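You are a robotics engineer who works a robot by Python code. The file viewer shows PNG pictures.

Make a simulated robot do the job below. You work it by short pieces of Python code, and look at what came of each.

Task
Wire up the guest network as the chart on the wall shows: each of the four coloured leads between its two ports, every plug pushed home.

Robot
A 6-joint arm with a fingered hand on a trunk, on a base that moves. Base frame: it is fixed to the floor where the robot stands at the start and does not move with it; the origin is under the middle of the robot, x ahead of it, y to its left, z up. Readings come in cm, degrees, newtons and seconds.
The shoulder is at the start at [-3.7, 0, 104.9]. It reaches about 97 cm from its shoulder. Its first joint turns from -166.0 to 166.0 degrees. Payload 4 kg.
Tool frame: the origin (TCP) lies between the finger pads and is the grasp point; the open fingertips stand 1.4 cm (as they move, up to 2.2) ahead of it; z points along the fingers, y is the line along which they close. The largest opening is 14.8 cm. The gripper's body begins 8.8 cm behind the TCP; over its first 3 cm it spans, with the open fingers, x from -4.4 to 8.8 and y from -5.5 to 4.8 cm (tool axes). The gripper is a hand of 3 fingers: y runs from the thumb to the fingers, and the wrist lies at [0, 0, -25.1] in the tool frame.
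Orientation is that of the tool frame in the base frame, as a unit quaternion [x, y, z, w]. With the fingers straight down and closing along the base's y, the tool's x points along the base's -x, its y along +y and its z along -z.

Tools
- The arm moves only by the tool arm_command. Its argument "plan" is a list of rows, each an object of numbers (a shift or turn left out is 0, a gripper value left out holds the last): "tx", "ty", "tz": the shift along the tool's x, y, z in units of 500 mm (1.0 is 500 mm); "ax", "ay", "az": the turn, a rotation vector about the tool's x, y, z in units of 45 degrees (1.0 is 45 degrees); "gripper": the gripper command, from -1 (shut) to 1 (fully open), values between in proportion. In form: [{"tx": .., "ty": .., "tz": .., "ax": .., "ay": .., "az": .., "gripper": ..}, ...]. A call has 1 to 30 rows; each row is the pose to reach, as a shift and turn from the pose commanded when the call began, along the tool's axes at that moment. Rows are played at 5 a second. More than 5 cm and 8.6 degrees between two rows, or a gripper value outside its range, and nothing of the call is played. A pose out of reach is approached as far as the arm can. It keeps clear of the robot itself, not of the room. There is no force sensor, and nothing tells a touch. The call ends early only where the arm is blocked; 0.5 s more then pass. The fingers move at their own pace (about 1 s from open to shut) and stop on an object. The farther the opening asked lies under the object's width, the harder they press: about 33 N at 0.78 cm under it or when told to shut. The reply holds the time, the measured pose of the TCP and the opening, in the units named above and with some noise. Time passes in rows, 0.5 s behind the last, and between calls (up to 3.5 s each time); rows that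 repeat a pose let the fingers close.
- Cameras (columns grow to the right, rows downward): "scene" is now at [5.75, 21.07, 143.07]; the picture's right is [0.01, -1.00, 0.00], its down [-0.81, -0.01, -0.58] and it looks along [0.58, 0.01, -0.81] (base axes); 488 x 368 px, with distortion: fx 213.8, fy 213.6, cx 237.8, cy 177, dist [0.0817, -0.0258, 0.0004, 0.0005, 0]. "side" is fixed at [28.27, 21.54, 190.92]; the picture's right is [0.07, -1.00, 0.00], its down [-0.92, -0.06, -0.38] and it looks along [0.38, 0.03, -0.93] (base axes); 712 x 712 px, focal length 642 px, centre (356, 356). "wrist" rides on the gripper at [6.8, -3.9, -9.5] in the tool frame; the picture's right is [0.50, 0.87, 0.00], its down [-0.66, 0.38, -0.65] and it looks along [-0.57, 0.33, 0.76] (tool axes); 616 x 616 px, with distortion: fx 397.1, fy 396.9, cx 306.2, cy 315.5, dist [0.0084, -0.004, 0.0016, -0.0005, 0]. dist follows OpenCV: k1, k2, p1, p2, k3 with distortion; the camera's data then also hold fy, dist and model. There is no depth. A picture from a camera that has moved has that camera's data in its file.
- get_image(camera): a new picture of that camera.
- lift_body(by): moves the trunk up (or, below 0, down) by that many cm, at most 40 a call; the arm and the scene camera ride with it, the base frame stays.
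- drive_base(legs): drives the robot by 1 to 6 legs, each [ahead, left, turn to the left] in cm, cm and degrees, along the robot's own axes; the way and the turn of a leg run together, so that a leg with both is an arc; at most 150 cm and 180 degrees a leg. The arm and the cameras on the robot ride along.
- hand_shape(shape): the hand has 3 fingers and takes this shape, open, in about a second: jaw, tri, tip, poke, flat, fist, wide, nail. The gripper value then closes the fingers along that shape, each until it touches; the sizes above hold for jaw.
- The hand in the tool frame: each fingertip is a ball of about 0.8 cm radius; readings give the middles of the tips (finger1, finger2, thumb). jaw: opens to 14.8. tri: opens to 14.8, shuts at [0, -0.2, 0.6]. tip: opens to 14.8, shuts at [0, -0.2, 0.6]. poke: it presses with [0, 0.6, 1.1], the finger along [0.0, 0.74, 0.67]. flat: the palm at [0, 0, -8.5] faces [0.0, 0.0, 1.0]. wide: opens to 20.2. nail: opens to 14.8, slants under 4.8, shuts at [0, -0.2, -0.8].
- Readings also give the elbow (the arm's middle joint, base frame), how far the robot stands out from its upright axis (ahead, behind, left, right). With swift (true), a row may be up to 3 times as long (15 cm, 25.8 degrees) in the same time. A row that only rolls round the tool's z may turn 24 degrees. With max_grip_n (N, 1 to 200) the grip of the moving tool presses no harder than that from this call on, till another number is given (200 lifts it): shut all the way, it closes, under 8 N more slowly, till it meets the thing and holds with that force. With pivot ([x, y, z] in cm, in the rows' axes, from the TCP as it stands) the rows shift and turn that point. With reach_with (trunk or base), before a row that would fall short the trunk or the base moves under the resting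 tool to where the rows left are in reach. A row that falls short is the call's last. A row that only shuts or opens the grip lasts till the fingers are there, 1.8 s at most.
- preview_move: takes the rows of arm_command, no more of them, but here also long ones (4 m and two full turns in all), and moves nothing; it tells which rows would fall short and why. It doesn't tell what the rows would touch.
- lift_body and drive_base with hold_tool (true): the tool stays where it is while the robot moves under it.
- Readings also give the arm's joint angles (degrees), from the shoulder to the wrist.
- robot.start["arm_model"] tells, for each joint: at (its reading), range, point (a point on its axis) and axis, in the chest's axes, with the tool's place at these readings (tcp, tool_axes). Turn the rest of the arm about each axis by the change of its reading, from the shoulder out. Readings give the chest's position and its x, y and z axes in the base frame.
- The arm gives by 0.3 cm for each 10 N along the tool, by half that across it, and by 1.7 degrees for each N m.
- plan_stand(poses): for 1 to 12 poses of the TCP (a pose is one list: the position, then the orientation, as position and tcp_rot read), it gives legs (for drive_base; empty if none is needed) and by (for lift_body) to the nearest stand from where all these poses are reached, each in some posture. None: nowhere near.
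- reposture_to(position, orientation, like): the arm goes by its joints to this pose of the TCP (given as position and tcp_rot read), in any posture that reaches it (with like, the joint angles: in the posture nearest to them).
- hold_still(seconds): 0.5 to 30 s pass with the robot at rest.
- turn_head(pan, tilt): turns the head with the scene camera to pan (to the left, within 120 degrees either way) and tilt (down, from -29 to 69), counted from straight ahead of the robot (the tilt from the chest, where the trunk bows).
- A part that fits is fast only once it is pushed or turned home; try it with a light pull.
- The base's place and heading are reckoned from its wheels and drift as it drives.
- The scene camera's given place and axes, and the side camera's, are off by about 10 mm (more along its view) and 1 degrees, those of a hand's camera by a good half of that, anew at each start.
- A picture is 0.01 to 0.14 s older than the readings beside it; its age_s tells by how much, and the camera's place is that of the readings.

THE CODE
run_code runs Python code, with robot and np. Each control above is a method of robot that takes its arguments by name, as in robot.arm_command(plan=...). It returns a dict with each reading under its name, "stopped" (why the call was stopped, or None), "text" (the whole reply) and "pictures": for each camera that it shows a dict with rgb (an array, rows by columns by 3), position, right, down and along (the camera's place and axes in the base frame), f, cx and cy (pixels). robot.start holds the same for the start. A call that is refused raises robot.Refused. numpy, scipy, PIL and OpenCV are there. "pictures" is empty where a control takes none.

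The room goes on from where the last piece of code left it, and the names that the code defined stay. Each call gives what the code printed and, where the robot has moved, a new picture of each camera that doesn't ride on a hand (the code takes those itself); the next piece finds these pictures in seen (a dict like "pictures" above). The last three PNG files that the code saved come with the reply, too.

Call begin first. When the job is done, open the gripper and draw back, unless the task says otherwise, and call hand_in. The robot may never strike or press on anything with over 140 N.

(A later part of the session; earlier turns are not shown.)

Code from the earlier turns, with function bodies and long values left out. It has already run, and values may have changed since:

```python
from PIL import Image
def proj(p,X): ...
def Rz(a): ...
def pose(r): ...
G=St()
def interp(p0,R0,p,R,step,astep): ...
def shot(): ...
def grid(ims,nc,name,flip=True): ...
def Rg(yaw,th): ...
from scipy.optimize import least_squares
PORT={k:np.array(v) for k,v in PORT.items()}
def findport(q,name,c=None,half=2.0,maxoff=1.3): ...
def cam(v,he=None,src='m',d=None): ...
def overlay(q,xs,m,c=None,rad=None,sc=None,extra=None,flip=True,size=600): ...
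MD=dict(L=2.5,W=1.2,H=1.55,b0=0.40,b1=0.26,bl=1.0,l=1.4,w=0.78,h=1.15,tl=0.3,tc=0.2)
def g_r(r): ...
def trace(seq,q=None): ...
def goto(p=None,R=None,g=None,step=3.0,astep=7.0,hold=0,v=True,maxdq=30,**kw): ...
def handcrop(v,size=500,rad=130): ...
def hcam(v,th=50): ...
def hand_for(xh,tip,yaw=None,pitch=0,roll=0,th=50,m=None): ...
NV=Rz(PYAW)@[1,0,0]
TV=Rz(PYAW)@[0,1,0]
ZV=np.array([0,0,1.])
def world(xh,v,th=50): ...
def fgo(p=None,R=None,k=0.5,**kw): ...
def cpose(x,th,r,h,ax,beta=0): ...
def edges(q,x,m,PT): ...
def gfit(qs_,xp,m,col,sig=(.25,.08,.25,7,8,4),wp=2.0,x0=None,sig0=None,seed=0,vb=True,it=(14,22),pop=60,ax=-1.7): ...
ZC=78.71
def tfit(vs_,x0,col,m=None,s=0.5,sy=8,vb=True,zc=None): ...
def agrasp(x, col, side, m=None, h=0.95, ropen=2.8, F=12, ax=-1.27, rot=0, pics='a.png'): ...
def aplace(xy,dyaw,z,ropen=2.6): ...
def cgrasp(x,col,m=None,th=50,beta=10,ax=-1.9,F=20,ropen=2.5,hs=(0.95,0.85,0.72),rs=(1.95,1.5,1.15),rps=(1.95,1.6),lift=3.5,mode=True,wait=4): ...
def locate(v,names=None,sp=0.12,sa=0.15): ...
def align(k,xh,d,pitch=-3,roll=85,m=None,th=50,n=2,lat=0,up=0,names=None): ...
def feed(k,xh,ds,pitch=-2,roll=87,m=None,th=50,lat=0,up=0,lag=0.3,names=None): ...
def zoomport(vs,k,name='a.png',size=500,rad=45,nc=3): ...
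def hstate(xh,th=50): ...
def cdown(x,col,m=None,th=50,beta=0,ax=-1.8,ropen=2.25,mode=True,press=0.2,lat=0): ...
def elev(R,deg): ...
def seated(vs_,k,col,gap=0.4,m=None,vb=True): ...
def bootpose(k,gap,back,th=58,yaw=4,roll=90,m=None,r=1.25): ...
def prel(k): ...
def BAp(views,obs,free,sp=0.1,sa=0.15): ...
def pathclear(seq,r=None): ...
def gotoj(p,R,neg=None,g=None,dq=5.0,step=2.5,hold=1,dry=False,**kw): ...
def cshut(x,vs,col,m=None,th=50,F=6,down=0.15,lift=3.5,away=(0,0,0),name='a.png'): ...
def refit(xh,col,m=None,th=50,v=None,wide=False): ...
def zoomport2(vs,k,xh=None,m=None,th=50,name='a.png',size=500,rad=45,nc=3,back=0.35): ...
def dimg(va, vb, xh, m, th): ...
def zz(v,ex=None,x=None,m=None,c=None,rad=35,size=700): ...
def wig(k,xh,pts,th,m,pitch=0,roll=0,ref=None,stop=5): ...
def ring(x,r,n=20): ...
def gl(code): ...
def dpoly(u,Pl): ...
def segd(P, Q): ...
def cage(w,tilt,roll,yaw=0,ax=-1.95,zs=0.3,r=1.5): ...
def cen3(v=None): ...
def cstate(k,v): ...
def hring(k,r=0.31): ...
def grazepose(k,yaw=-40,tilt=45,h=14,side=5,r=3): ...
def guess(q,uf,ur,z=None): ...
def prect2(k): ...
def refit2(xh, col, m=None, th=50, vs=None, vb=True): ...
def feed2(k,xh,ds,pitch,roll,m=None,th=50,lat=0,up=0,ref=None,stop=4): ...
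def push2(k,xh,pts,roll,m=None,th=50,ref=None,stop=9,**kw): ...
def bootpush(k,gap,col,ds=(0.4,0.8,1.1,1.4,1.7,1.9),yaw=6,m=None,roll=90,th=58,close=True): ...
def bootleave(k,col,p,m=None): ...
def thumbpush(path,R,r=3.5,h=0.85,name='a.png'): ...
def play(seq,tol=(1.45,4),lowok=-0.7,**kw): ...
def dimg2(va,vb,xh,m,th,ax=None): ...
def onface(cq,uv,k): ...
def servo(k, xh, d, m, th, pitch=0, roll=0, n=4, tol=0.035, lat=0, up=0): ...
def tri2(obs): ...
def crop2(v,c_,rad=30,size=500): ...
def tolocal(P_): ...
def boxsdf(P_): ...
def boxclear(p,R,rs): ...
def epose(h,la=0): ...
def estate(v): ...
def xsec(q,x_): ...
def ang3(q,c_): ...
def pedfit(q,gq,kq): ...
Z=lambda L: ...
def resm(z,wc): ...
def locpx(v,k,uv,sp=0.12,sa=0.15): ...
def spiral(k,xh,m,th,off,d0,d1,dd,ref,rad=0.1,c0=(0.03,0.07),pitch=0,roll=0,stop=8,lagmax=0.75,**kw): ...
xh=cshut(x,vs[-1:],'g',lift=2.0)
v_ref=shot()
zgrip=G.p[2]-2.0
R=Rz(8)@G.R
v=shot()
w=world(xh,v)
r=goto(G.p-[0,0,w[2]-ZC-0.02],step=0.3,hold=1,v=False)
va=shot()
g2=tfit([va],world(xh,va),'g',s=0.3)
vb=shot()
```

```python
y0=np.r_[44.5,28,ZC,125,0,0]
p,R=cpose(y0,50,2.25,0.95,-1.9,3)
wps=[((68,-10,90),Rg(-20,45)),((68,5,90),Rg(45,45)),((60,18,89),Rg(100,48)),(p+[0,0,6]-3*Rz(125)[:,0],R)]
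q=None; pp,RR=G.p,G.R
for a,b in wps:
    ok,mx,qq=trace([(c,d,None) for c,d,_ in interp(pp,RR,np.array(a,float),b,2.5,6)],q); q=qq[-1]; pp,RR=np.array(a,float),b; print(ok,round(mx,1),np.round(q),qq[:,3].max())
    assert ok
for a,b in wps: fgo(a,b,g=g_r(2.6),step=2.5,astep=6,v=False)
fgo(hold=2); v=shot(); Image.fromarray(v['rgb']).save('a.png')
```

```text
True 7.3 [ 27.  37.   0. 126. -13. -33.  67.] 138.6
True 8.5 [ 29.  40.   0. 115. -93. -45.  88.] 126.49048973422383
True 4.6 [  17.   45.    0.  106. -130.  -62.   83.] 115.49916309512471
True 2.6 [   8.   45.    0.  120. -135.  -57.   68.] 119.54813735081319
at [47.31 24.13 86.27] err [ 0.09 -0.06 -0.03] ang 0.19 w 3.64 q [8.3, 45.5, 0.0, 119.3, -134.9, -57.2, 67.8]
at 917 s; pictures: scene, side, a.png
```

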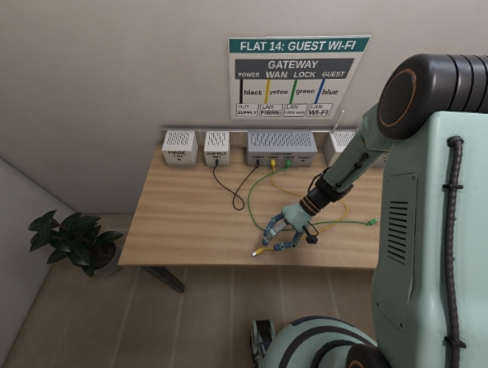

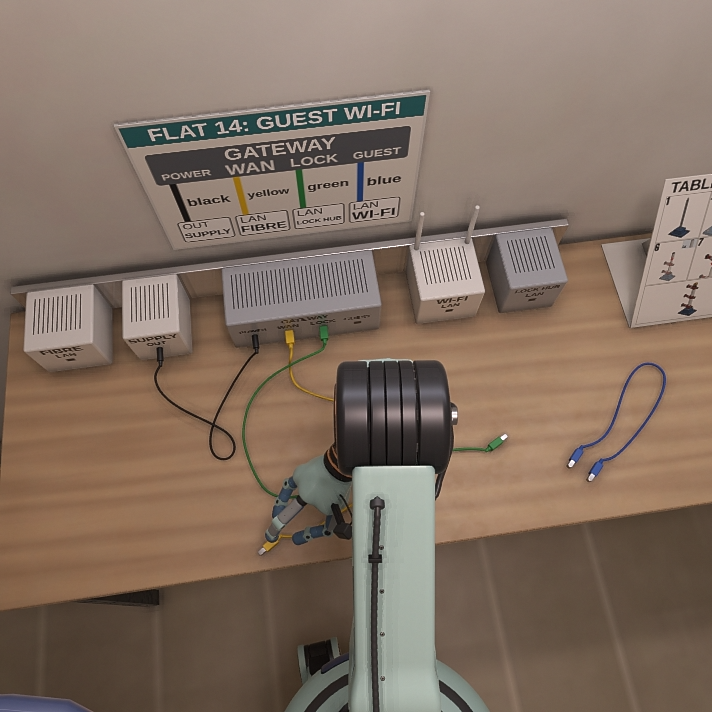

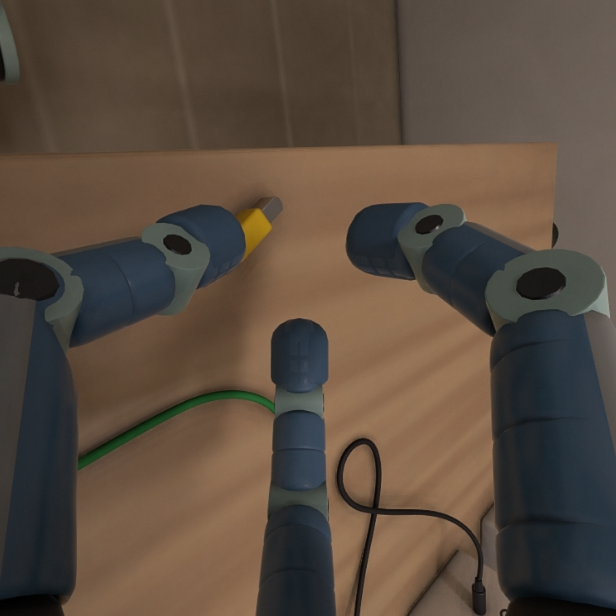

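```python
y0=tfit([v],y0,'y',s=0.9)
p,R=cpose(y0,50,2.25,0.95,-1.9,3)
fgo(p+[0,0,1.5]-0.5*Rz(125)[:,0],R,g=g_r(2.25),step=1.2,hold=2,v=False); v=shot()
xx=tfit([v],y0,'y',s=0.5); print(xx)
grid([v['rgb'],overlay(cam(v),xx,MD,size=616,flip=False)],2,'a.png',False)
```

```text
gfit [ 45.32  28.58  78.71 121.56   0.     0.  ] tip [44.61 29.73 78.71] score 207.9
gfit [ 45.37  28.47  78.71 120.93   0.     0.  ] tip [44.68 29.62 78.71] score 374.3
[ 45.37  28.47  78.71 120.93   0.     0.  ]
at 918 s; pictures: scene, side, a.png
```

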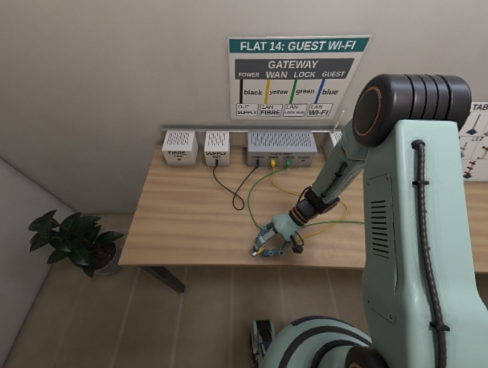

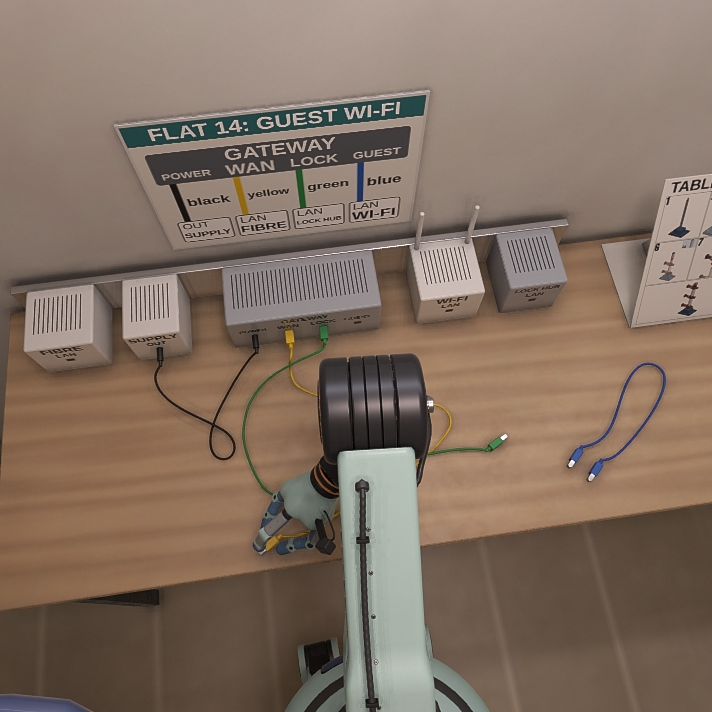

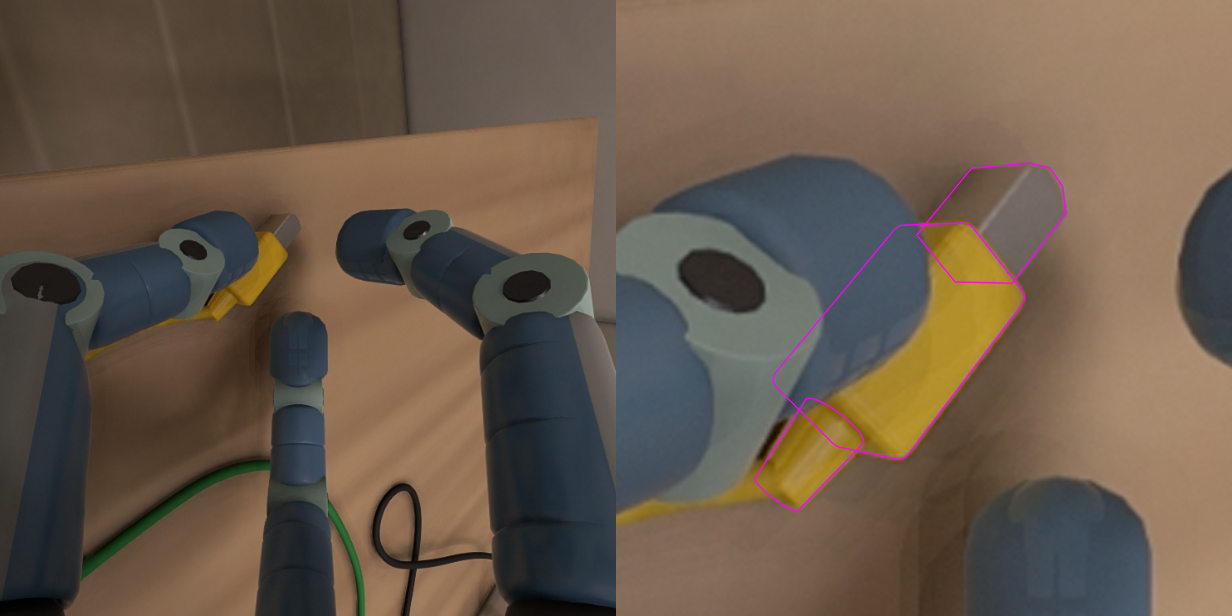

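```python
x,vs=cdown(xx,'y',beta=3)
x=tfit([vs[-1]],x,'y',s=0.3)
xh=cshut(x,vs[-1:],'y',lift=2.5)
```

```text
gfit [ 45.44  28.58  78.71 121.12   0.     0.  ] tip [44.74 29.74 78.71] score 473.2
down [-0.07 -0.1   0.13] [ 0.08 -0.01  2.71 -2.06 -1.79  0.12 -1.92  1.87  0.34]
gfit [ 45.5   28.61  78.71 120.94   0.     0.  ] tip [44.81 29.77 78.71] score 468.4
shut 1.13 [ 0.02 -0.02  0.02] [-1.01  0.05  1.51 -1.87 -1.2   0.34 -1.73  1.23  0.26]
gfit [ 1.82 -0.11 -1.11  1.63 -1.62 -0.72] tip [ 3.17 -0.07 -1.14] score 234.5
1.2 [-0.98  0.2   1.5  -1.91 -1.21  0.15 -1.74  1.32  0.2 ]
at 925 s; pictures: scene, side, a.png
```

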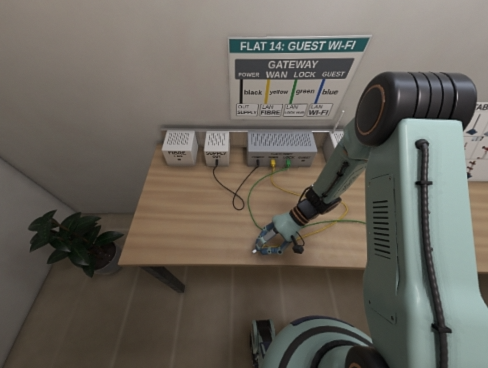

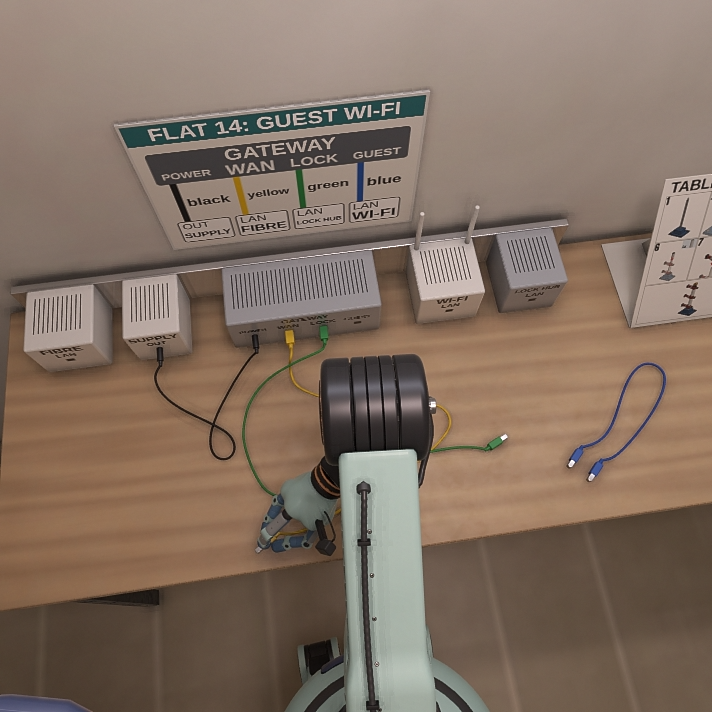

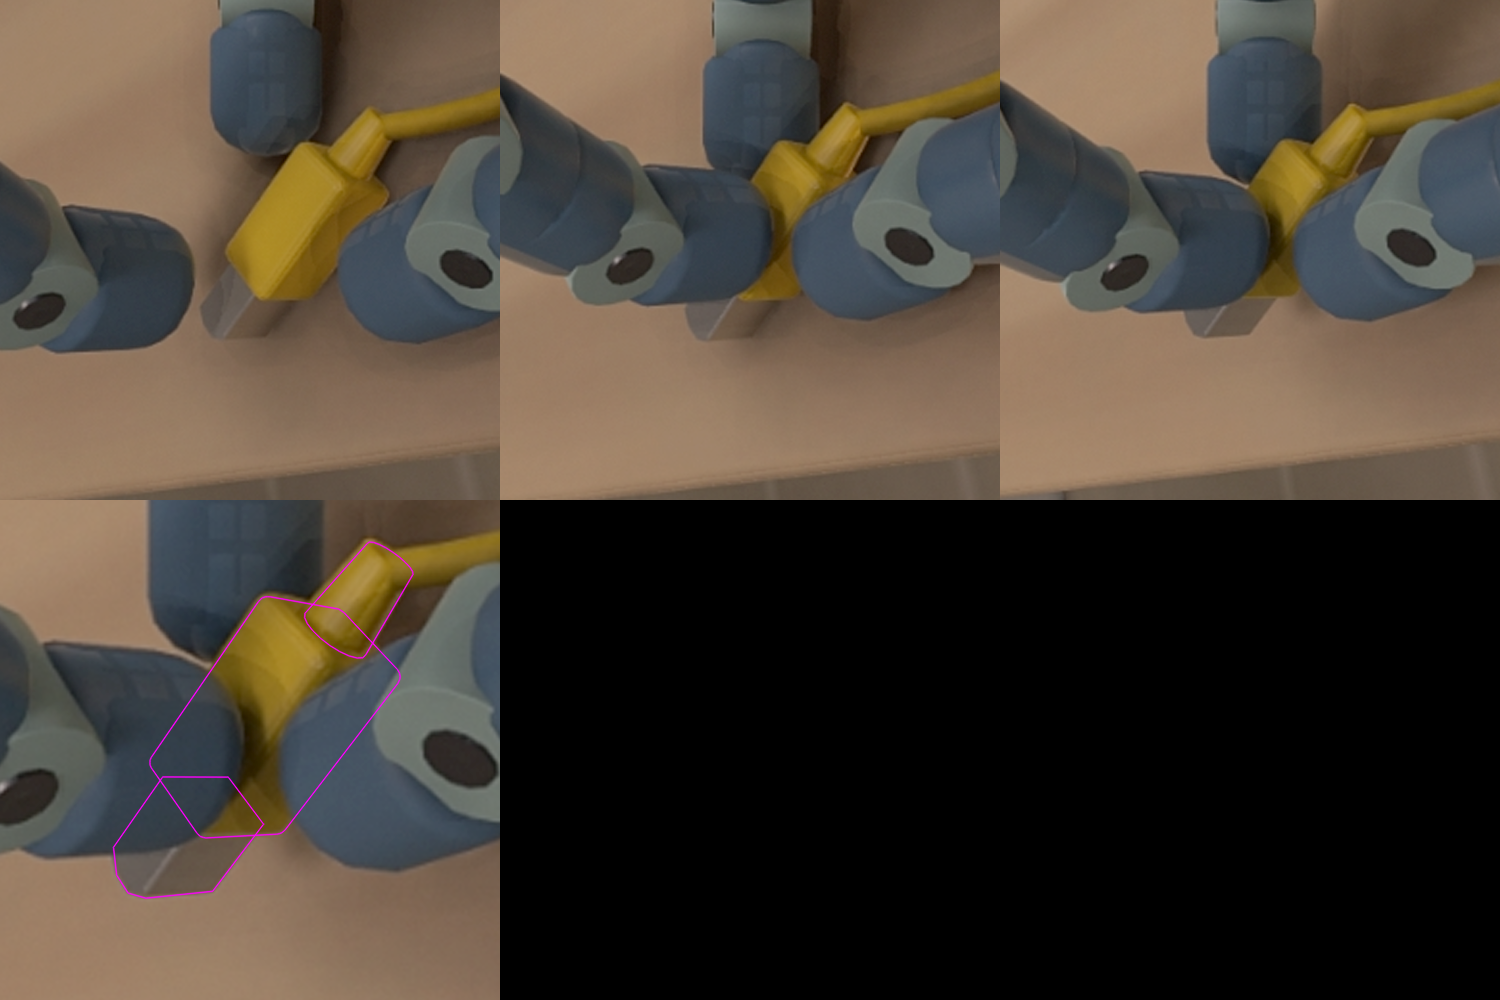

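```python
def chk(wps):
    q=None; pp,RR=G.p,G.R; good=True
    for a,b in wps:
        a=np.array(a,float); seq=[(c,d,None) for c,d,_ in interp(pp,RR,a,b,2.0,5)]
        ok,mx,qq=trace(seq,q); q=qq[-1]; pp,RR=a,b; bc=np.array([boxclear(c,d,[1.5]*3) for c,d,_ in seq])
        print(ok,round(mx,1),np.round(q),'elbow %.0f'%qq[:,3].max(),'box %.1f low %.1f'%(bc[:,0].min(),bc[:,2].min())); good&=ok
    return good
v_ref=shot()
wps=[((50,42,83),Rg(100,50)),((60,54,84),Rg(65,50)),hand_for(xh,PORT['fibre']-13*NV+[0,0,3.5],yaw=25,pitch=-2.5,roll=40),hand_for(xh,PORT['fibre']-7*NV+[0,0,3.5],pitch=-2.5,roll=89)]
if chk(wps):
    for a,b in wps[:2]: fgo(a,b,step=1.2,astep=4,v=False)
    v=shot(); print(dimg(v_ref,v,xh,MD,50),G.last['grip_width']); Image.fromarray(v['rgb']).save('a.png')
```

```text
True 5.0 [-14.  49.   0. 124. -88. -49.  62.] elbow 124 box 23.3 low 2.4
True 6.9 [-32.  50.   0. 117. -36. -41.  63.] elbow 124 box 20.4 low 3.1
True 4.5 [-35.  52.   0. 108. -20. -43. 112.] elbow 117 box 12.7 low 4.2
True 3.7 [-37.  70.   0.  95.  -1. -77. 149.] elbow 108 box 7.9 low 3.5
(array([3, 3]), 0.74) 1.2
at 931 s; pictures: scene, side, a.png
```

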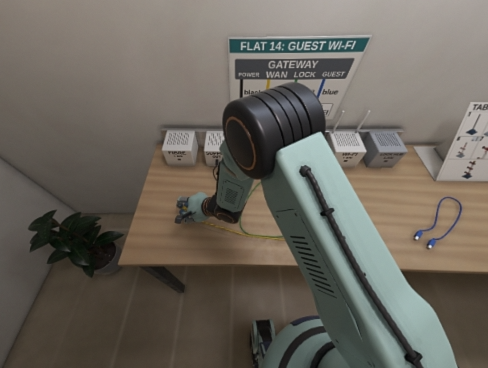

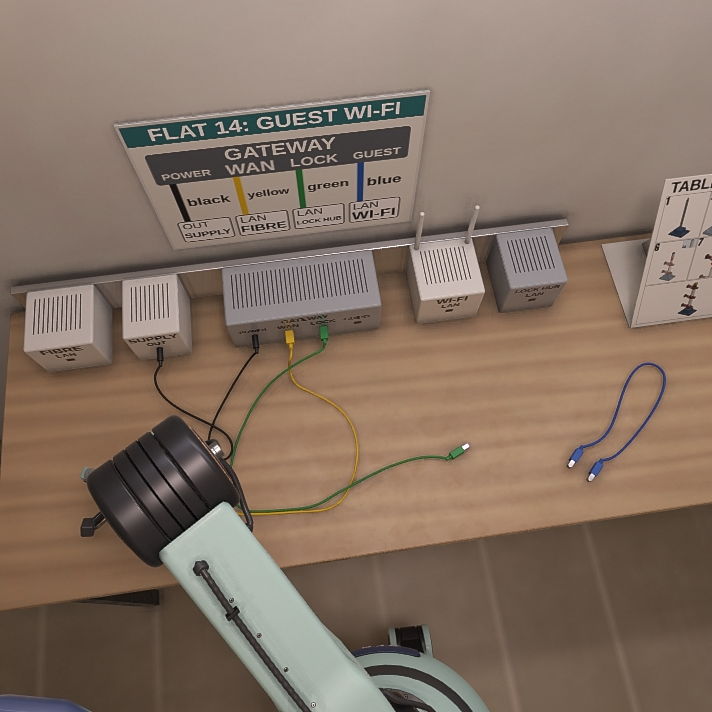

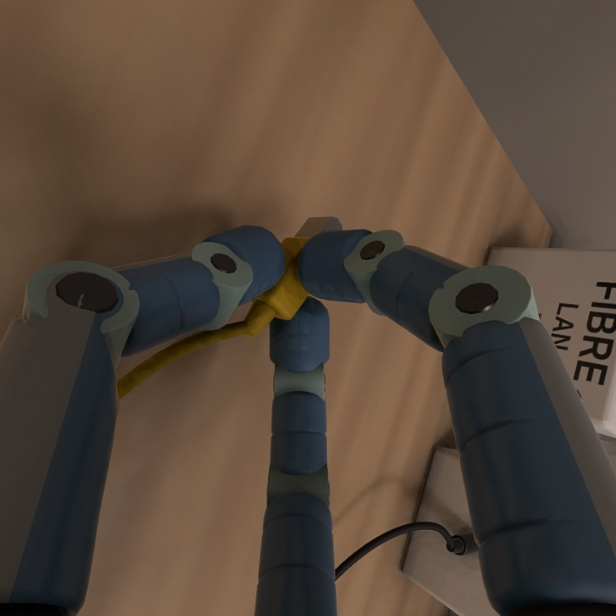

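```python
for a,b in wps[2:]: fgo(a,b,step=1.2,astep=4,v=False)
fgo(hold=2)
xh2,v=refit(xh,'y',wide=True); print(xh,hstate(xh2))
print(findport(cam(v),'fibre'),PORT['fibre'])
grid([v['rgb'],overlay(hcam(v),xh2,MD,size=616,rad=85,flip=False)],2,'a.png',False)
```

```text
at [73.3  58.34 86.6 ] err [-0.05 -0.08  0.01] ang 0.03 w 1.13 q [-37.0, 70.3, 0.0, 95.2, -0.3, -76.6, 149.1]
gfit [ 1.89 -0.03 -1.33  6.23 -8.23 -5.75] tip [ 3.22  0.11 -1.52] score 197.4
[ 1.82 -0.11 -1.11  1.63 -1.62 -0.72] [-1.23  0.06  1.6  -1.96 -1.13  0.23 -1.75  1.36  0.34]
(array([435.36, 175.54]), array([83.63, 59.57, 82.47]), np.float64(1.3666666666666667), np.float64(1.0)) [83.63 59.31 82.81]
at 939 s; pictures: scene, side, a.png
```

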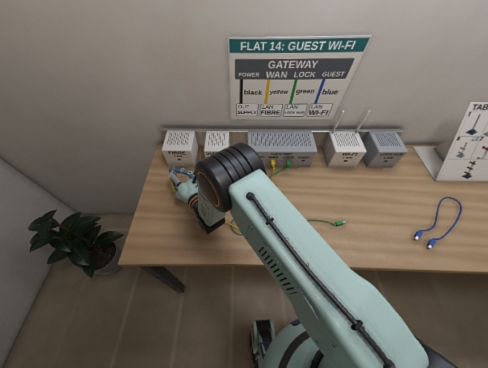

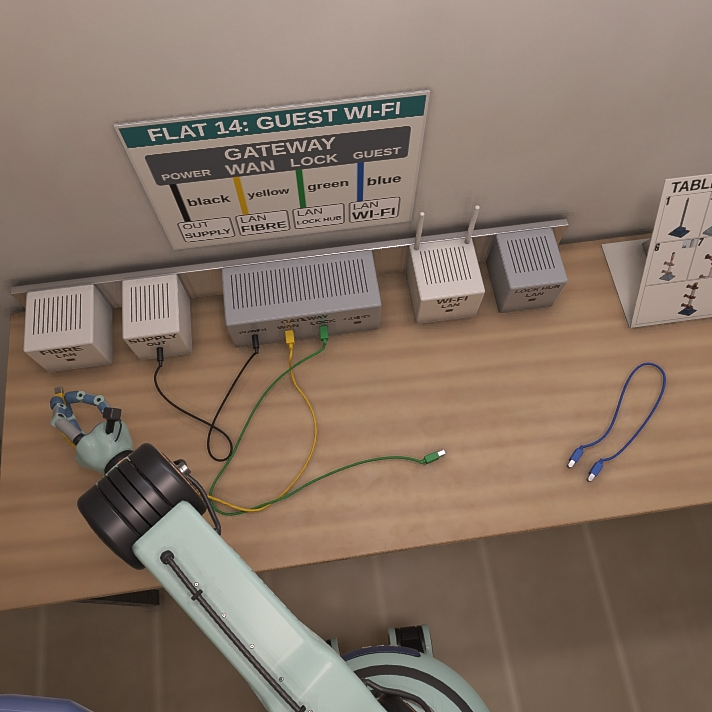

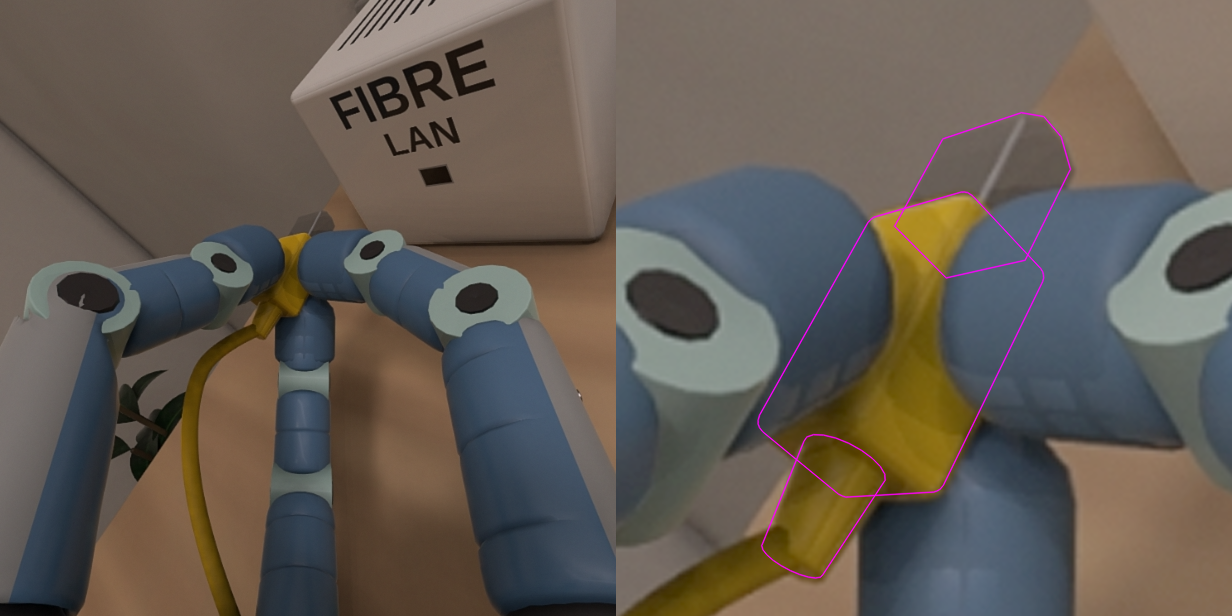

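```python
def portviews(k,xh,offs,roll=89):
    out=[]
    for d,la,up in offs:
        p,R=hand_for(xh,PORT[k]+d*NV+la*TV+up*ZV,pitch=-4,roll=roll)
        fgo(p,R,step=1.2,hold=2,v=False); out.append(shot())
    return out
def triport(vs,k,sp=0.08,sa=0.12):
    ob=[]
    for i,v in enumerate(vs):
        f_=findport(cam(v),k,half=1.8)
        if f_: ob.append((i,f_[0])); print(i,f_[1],f_[2:],cam(v)['position'])
    def res(x):
        D=x[3:].reshape(-1,6)
        return np.concatenate([(proj(cam(vs[i],d=D[j]),x[:3])[0]-uv)/0.3 for j,(i,uv) in enumerate(ob)]+[(D[:,:3]/sp).ravel(),(D[:,3:]/sa).ravel()])
    o=least_squares(res,np.r_[PORT[k],np.zeros(6*len(ob))]); C=np.linalg.inv(o.jac.T@o.jac)[:3,:3]
    print(k,o.x[:3],'delta',o.x[:3]-PORT[k],'sd',np.sqrt(np.diag(C)),'cost',o.cost); return o.x[:3]
xh=xh2
vsF=[v]+portviews('fibre',xh,[(-9,6,2.0),(-5,9,1.5),(-3,4,4),(-3,-1,4),(-3,1,1.2),(-7,0,1.2)])
Pf=triport(vsF,'fibre')
grid(vsF[1:],3,'a.png',False)
```

```text
0 [83.63 59.57 82.47] (np.float64(1.3666666666666667), np.float64(1.0)) [68.67 49.76 93.2 ]
1 [83.63 59.46 82.72] (np.float64(1.3333333333333333), np.float64(0.9333333333333333)) [66.57 55.88 91.61]
3 [83.63 59.43 82.59] (np.float64(1.3333333333333333), np.float64(0.9666666666666667)) [72.61 53.48 93.52]
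5 [83.63 59.64 82.57] (np.float64(1.3666666666666667), np.float64(0.9666666666666667)) [72.37 50.57 90.72]
6 [83.63 59.51 82.55] (np.float64(1.3666666666666667), np.float64(0.9666666666666667)) [68.26 49.84 90.73]
fibre [83.41 59.39 82.73] delta [-0.22  0.09 -0.08] sd [0.16 0.1  0.12] cost 2.1945744594778294
at 948 s; pictures: scene, side, a.png
```

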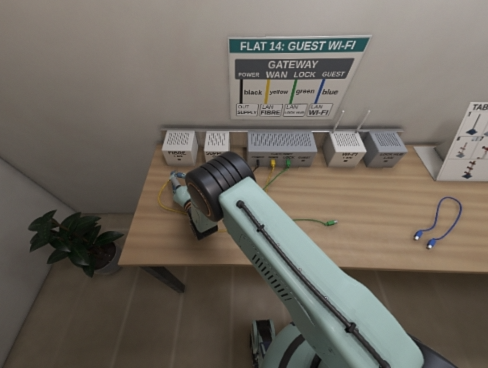

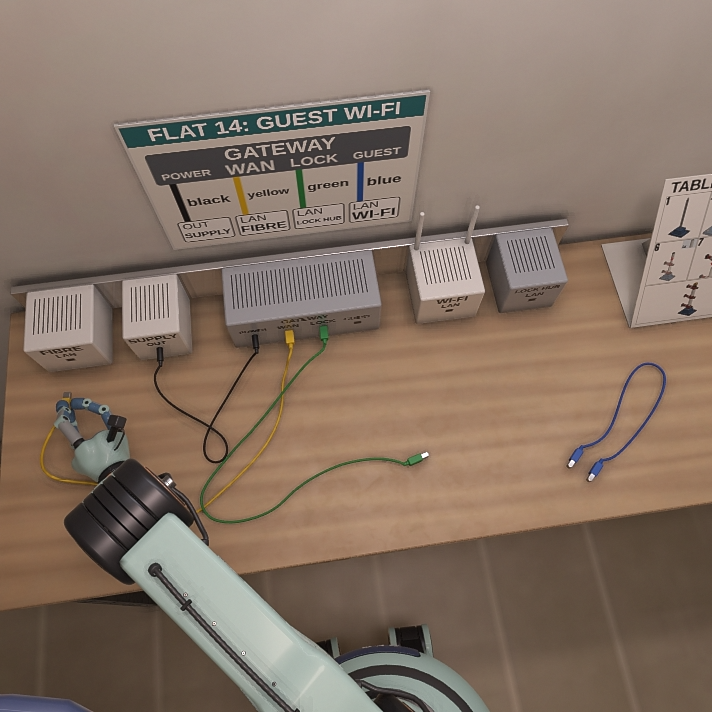

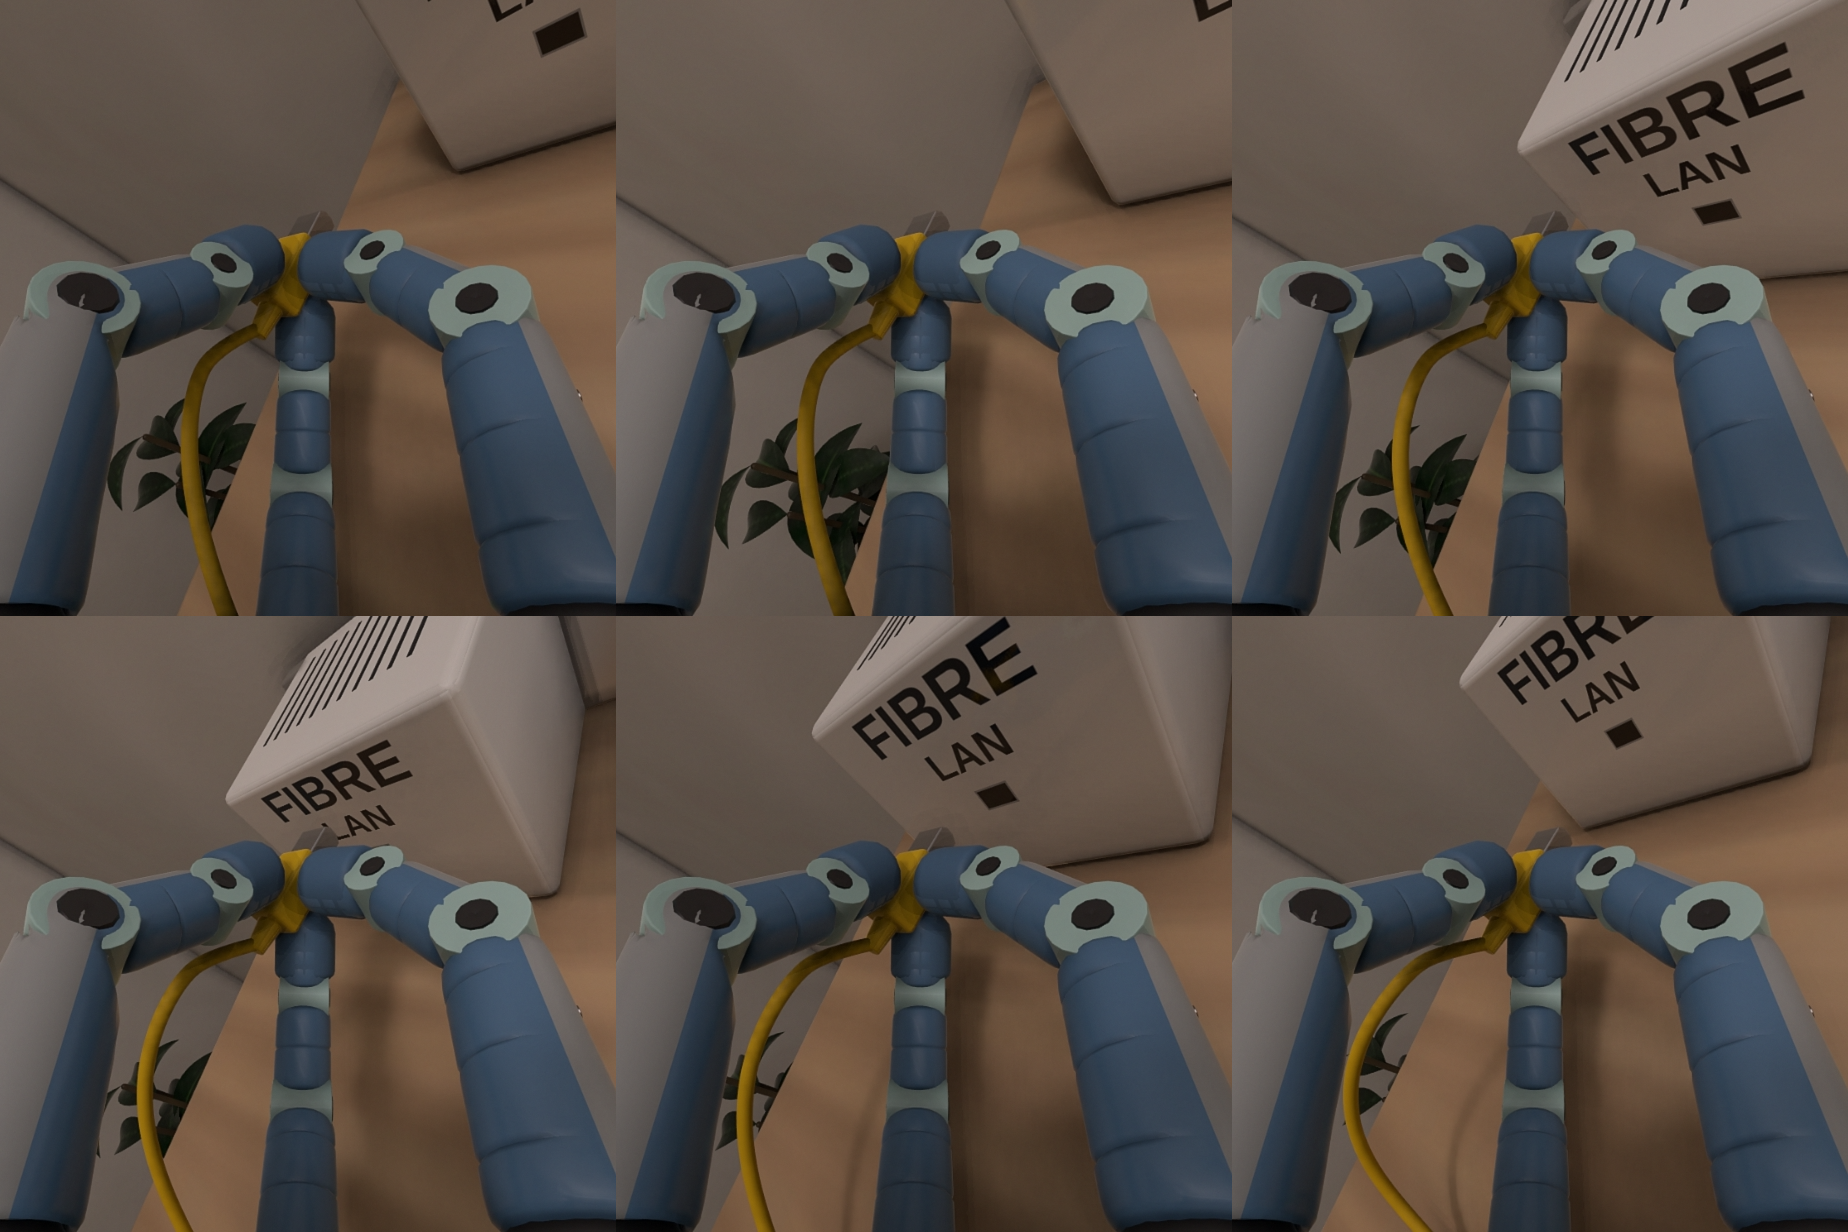

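```python
def portviews(k,xh,offs,roll=89,n=3):
    out=[]
    for d,la,up in offs:
        p,R=hand_for(xh,PORT[k]+d*NV+la*TV+up*ZV,pitch=-4,roll=roll)
        fgo(p,R,step=1.2,hold=2,v=False); out+=[shot() for _ in range(n)]
    return out
vsF2=vsF+portviews('fibre',xh,[(-9,5.5,2.0),(-2.0,4.5,1.0),(-2,2.5,4.5),(-2,0,0.8)],n=4)
Pf=triport(vsF2,'fibre')
xh3=refit2(xh,'y',vs=[vsF2[-1],vsF2[-5],vsF2[-13]]); print(hstate(xh3))
grid([overlay(hcam(vsF2[i]),xh3,MD,size=600,rad=75,flip=False) for i in(-1,-5,-13)],3,'a.png',False)
```

```text
0 [83.63 59.57 82.47] (np.float64(1.3666666666666667), np.float64(1.0)) [68.67 49.76 93.2 ]
1 [83.63 59.46 82.72] (np.float64(1.3333333333333333), np.float64(0.9333333333333333)) [66.57 55.88 91.61]
3 [83.63 59.43 82.59] (np.float64(1.3333333333333333), np.float64(0.9666666666666667)) [72.61 53.48 93.52]
5 [83.63 59.64 82.57] (np.float64(1.3666666666666667), np.float64(0.9666666666666667)) [72.37 50.57 90.72]
6 [83.63 59.51 82.55] (np.float64(1.3666666666666667), np.float64(0.9666666666666667)) [68.26 49.84 90.73]
7 [83.63 59.45 82.61] (np.float64(1.3333333333333333), np.float64(0.9666666666666667)) [66.29 55.05 91.6 ]
8 [83.63 59.45 82.61] (np.float64(1.3333333333333333), np.float64(0.9666666666666667)) [66.29 55.05 91.6 ]
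9 [83.63 59.45 82.61] (np.float64(1.3333333333333333), np.float64(0.9666666666666667)) [66.29 55.05 91.6 ]
10 [83.63 59.45 82.61] (np.float64(1.3333333333333333), np.float64(0.9666666666666667)) [66.29 55.05 91.6 ]
11 [83.63 59.44 82.47] (np.float64(1.3666666666666667), np.float64(0.9666666666666667)) [73.23 53.99 90.53]
12 [83.63 59.44 82.47] (np.float64(1.3666666666666667), np.float64(0.9666666666666667)) [73.23 53.99 90.53]
13 [83.63 59.44 82.47] (np.float64(1.3666666666666667), np.float64(0.9666666666666667)) [73.23 53.99 90.53]
14 [83.63 59.44 82.47] (np.float64(1.3666666666666667), np.float64(0.9666666666666667)) [73.23 53.99 90.53]
15 [83.63 59.59 82.36] (np.float64(1.4), np.float64(1.0)) [73.19 51.94 93.91]
16 [83.63 59.59 82.36] (np.float64(1.4), np.float64(1.0)) [73.19 51.94 93.91]
17 [83.63 59.59 82.36] (np.float64(1.4), np.float64(1.0)) [73.19 51.94 93.91]
18 [83.63 59.59 82.36] (np.float64(1.4), np.float64(1.0)) [73.19 51.94 93.91]
19 [83.63 59.61 82.6 ] (np.float64(1.3666666666666667), np.float64(0.9666666666666667)) [73.35 49.78 90.29]
20 [83.63 59.61 82.6 ] (np.float64(1.3666666666666667), np.float64(0.9666666666666667)) [73.35 49.78 90.29]
21 [83.63 59.61 82.6 ] (np.float64(1.3666666666666667), np.float64(0.9666666666666667)) [73.35 49.78 90.29]
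22 [83.63 59.61 82.6 ] (np.float64(1.3666666666666667), np.float64(0.9666666666666667)) [73.35 49.78 90.29]
fibre [83.31 59.33 82.77] delta [-0.32  0.02 -0.04] sd [0.07 0.04 0.05] cost 6.1615122939106595
gfit [ 1.85  0.   -1.12  3.98 -7.07 -5.39] tip [ 3.18  0.09 -1.29] score 174.6
[-1.15  0.02  1.42 -1.85 -1.22  0.08 -1.73  1.28  0.16]
at 954 s; pictures: scene, side, a.png
```

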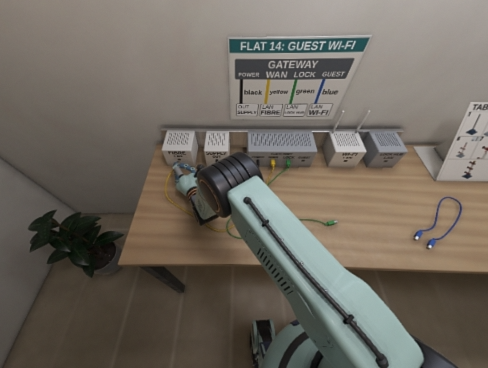

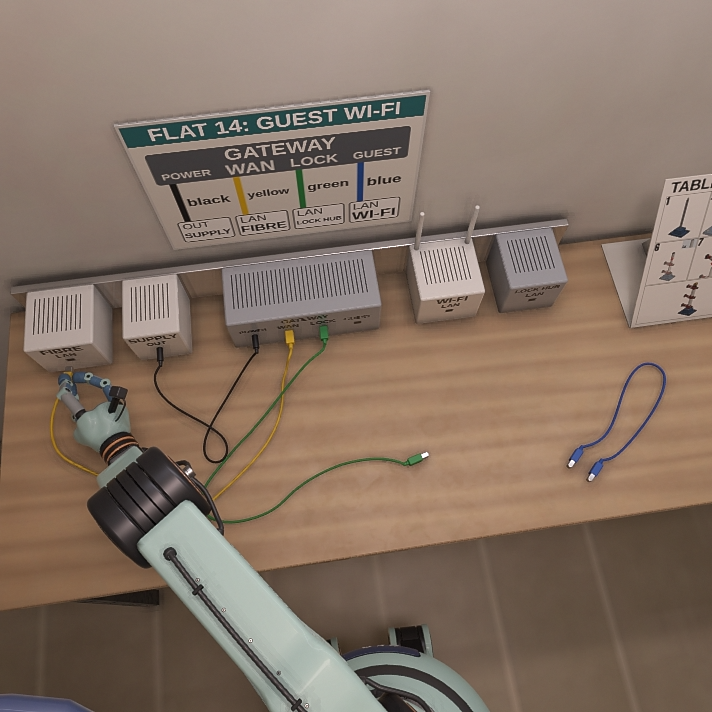

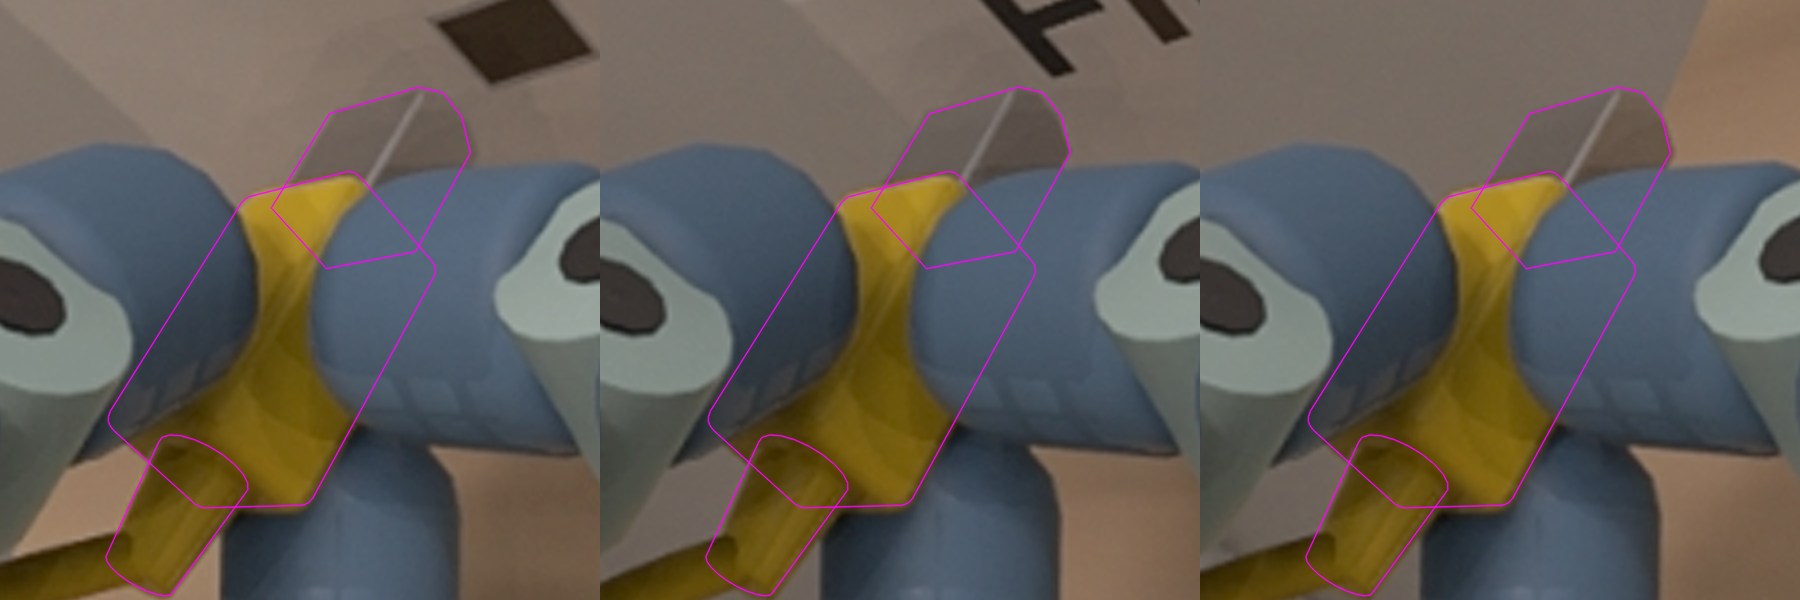

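```python
PORT['fibre']=np.array([83.33,59.33,82.77])
vv=[vsF2[-1],vsF2[-5],vsF2[-13]]
res_=[]
for sd,x0_ in enumerate((xh3,xh2,xh3+[0,0,-0.1,1,-2,2],xh3+[0,0,-0.1,2,2,-1])):
    res_.append(gfit([hcam(v) for v in vv[::2]],x0_,MD,'y',sig=(.3,.1,.3,6,9,6),sig0=(.08,.05,.12,2,3,2.5),it=(10,22),pop=50,seed=sd)); print(hstate(res_[-1]))
def zh(v,x,m=MD,rad=62,size=800):
    im=overlay(hcam(v),x,m,size=size,rad=rad,flip=False,c=xh[:3]+[-1.0,0,0]).astype(float); return np.clip((im-30)*1.7,0,255).astype(np.uint8)
grid([zh(vv[0],x_) for x_ in res_[:2]],2,'a.png',False)
```

```text
gfit [ 1.91 -0.06 -1.21  5.19 -5.   -6.63] tip [ 3.25  0.06 -1.33] score 188.6
[-1.16  0.06  1.55 -1.93 -1.13  0.21 -1.77  1.36  0.34]
gfit [ 1.93 -0.08 -1.24  5.46 -4.64 -6.74] tip [ 3.27  0.05 -1.35] score 190.6
[-1.17  0.07  1.59 -1.95 -1.11  0.25 -1.78  1.38  0.39]
gfit [ 1.93 -0.08 -1.24  5.43 -4.68 -6.76] tip [ 3.27  0.05 -1.35] score 189.2
[-1.17  0.07  1.59 -1.95 -1.11  0.25 -1.78  1.38  0.39]
gfit [ 1.93 -0.08 -1.24  5.45 -4.65 -6.79] tip [ 3.27  0.05 -1.35] score 190.4
[-1.17  0.07  1.59 -1.95 -1.11  0.25 -1.78  1.38  0.39]
at 954 s; pictures: a.png
```

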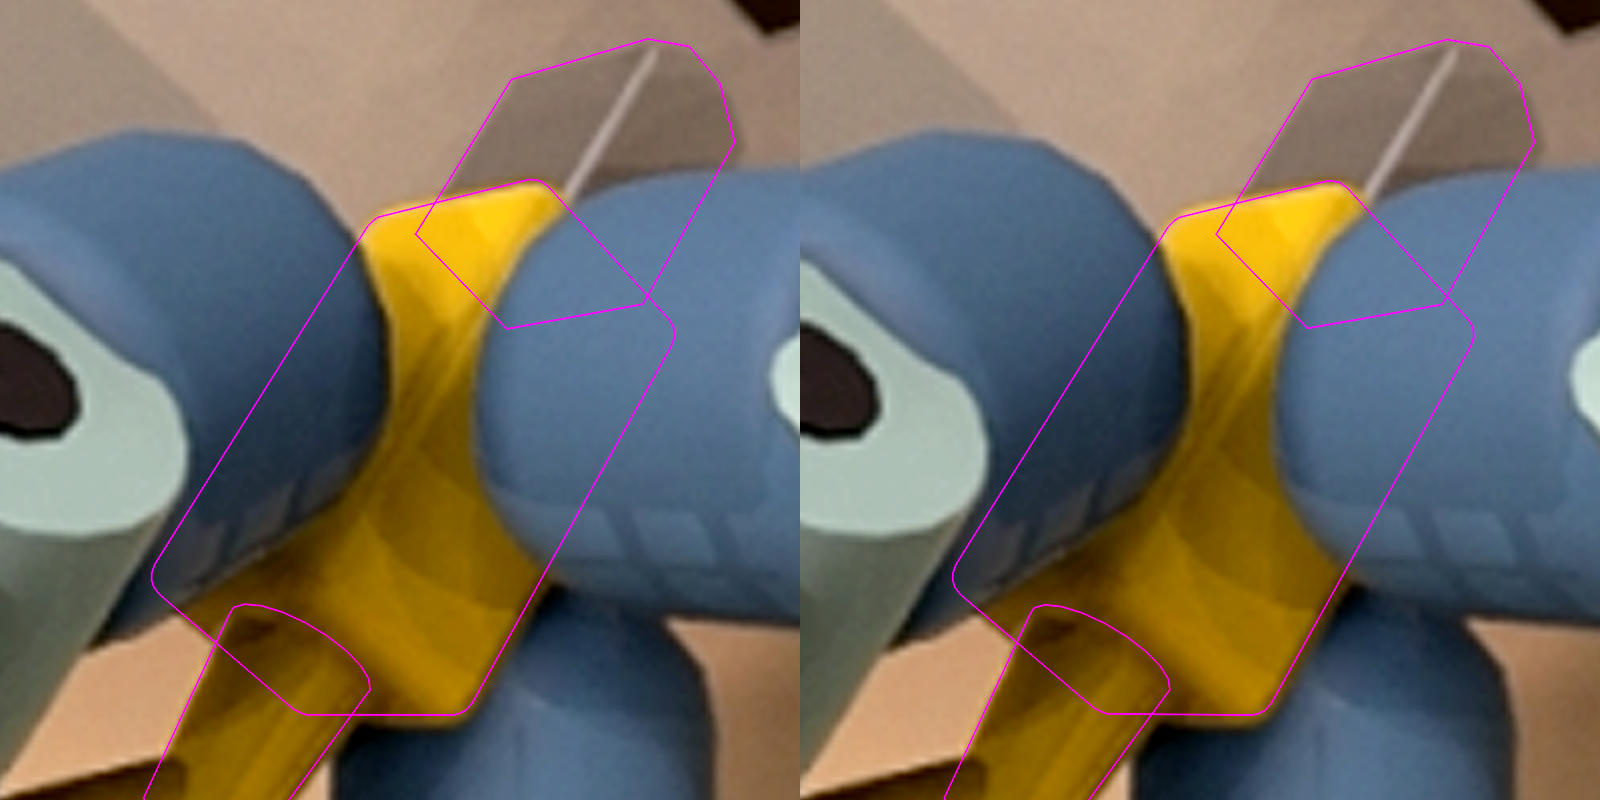

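```python
xh=(xh3+res_[1])/2; print(xh)
for pt,ro in((-2,90),(-2,88),(-4.5,88),(-4.5,90),(0,90)):
    for d in(-1.2,1.4): print(pt,ro,d,boxclear(*hand_for(xh,PORT['fibre']+d*NV,pitch=pt,roll=ro),[1.5]*3))
```

```text
[ 1.89 -0.04 -1.18  4.72 -5.86 -6.06]
-2 90 -1.2 (2.62, 0, -0.29, 26)
-2 90 1.4 (0.02, 0, -0.29, 26)
-2 88 -1.2 (2.61, 0, 0.08, 6)
-2 88 1.4 (0.01, 0, 0.08, 6)
-4.5 88 -1.2 (2.61, 0, 0.45, 6)
-4.5 88 1.4 (0.01, 0, 0.45, 6)
-4.5 90 -1.2 (2.62, 0, 0.42, 6)
-4.5 90 1.4 (0.02, 0, 0.42, 6)
0 90 -1.2 (2.61, 0, -1.15, 26)
0 90 1.4 (0.01, 0, -1.15, 26)
at 954 s; pictures: none, as the robot has not moved
```

```python
k='fibre'
v=align(k,xh,-1.3,pitch=-3.5,roll=89,up=0.3,n=1)
v=align(k,xh,-1.1,pitch=-3.5,roll=89,n=2)
vs=feed(k,xh,[-0.5,-0.15],pitch=-3.5,roll=89)
print(dimg(vv[0],vs[-1],xh,MD,50))
grid([zz(q,[prect2(k)],c=PORT[k]-0.3*NV,rad=40,size=600) for q in (v,vs[0],vs[1])],3,'a.png',False)
```

```text
rel [-1.25  0.14  0.28] [-0.13 -3.29 88.98] ['fibre'] [-0.11  0.03 -0.11] meas-cmd [0.16 0.11 0.07]
rel [-0.97 -0.    0.  ] [-0.1  -3.36 88.99] ['fibre'] [ 0.04 -0.09 -0.07] meas-cmd [0.09 0.09 0.07]
rel [-1.16  0.   -0.  ] [-0.22 -3.33 88.95] ['fibre'] [-0.07  0.01 -0.09] meas-cmd [-0.    0.01  0.07]
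-0.5 [-0.52  0.03 -0.03] [ 0.39 -3.78 89.03] ['fibre'] w 1.13
-0.15 [-0.12 -0.09 -0.04] [ 0.34 -3.87 88.97] [] w 1.13
(array([0, 0]), 1.0)
at 958 s; pictures: scene, side, a.png
```

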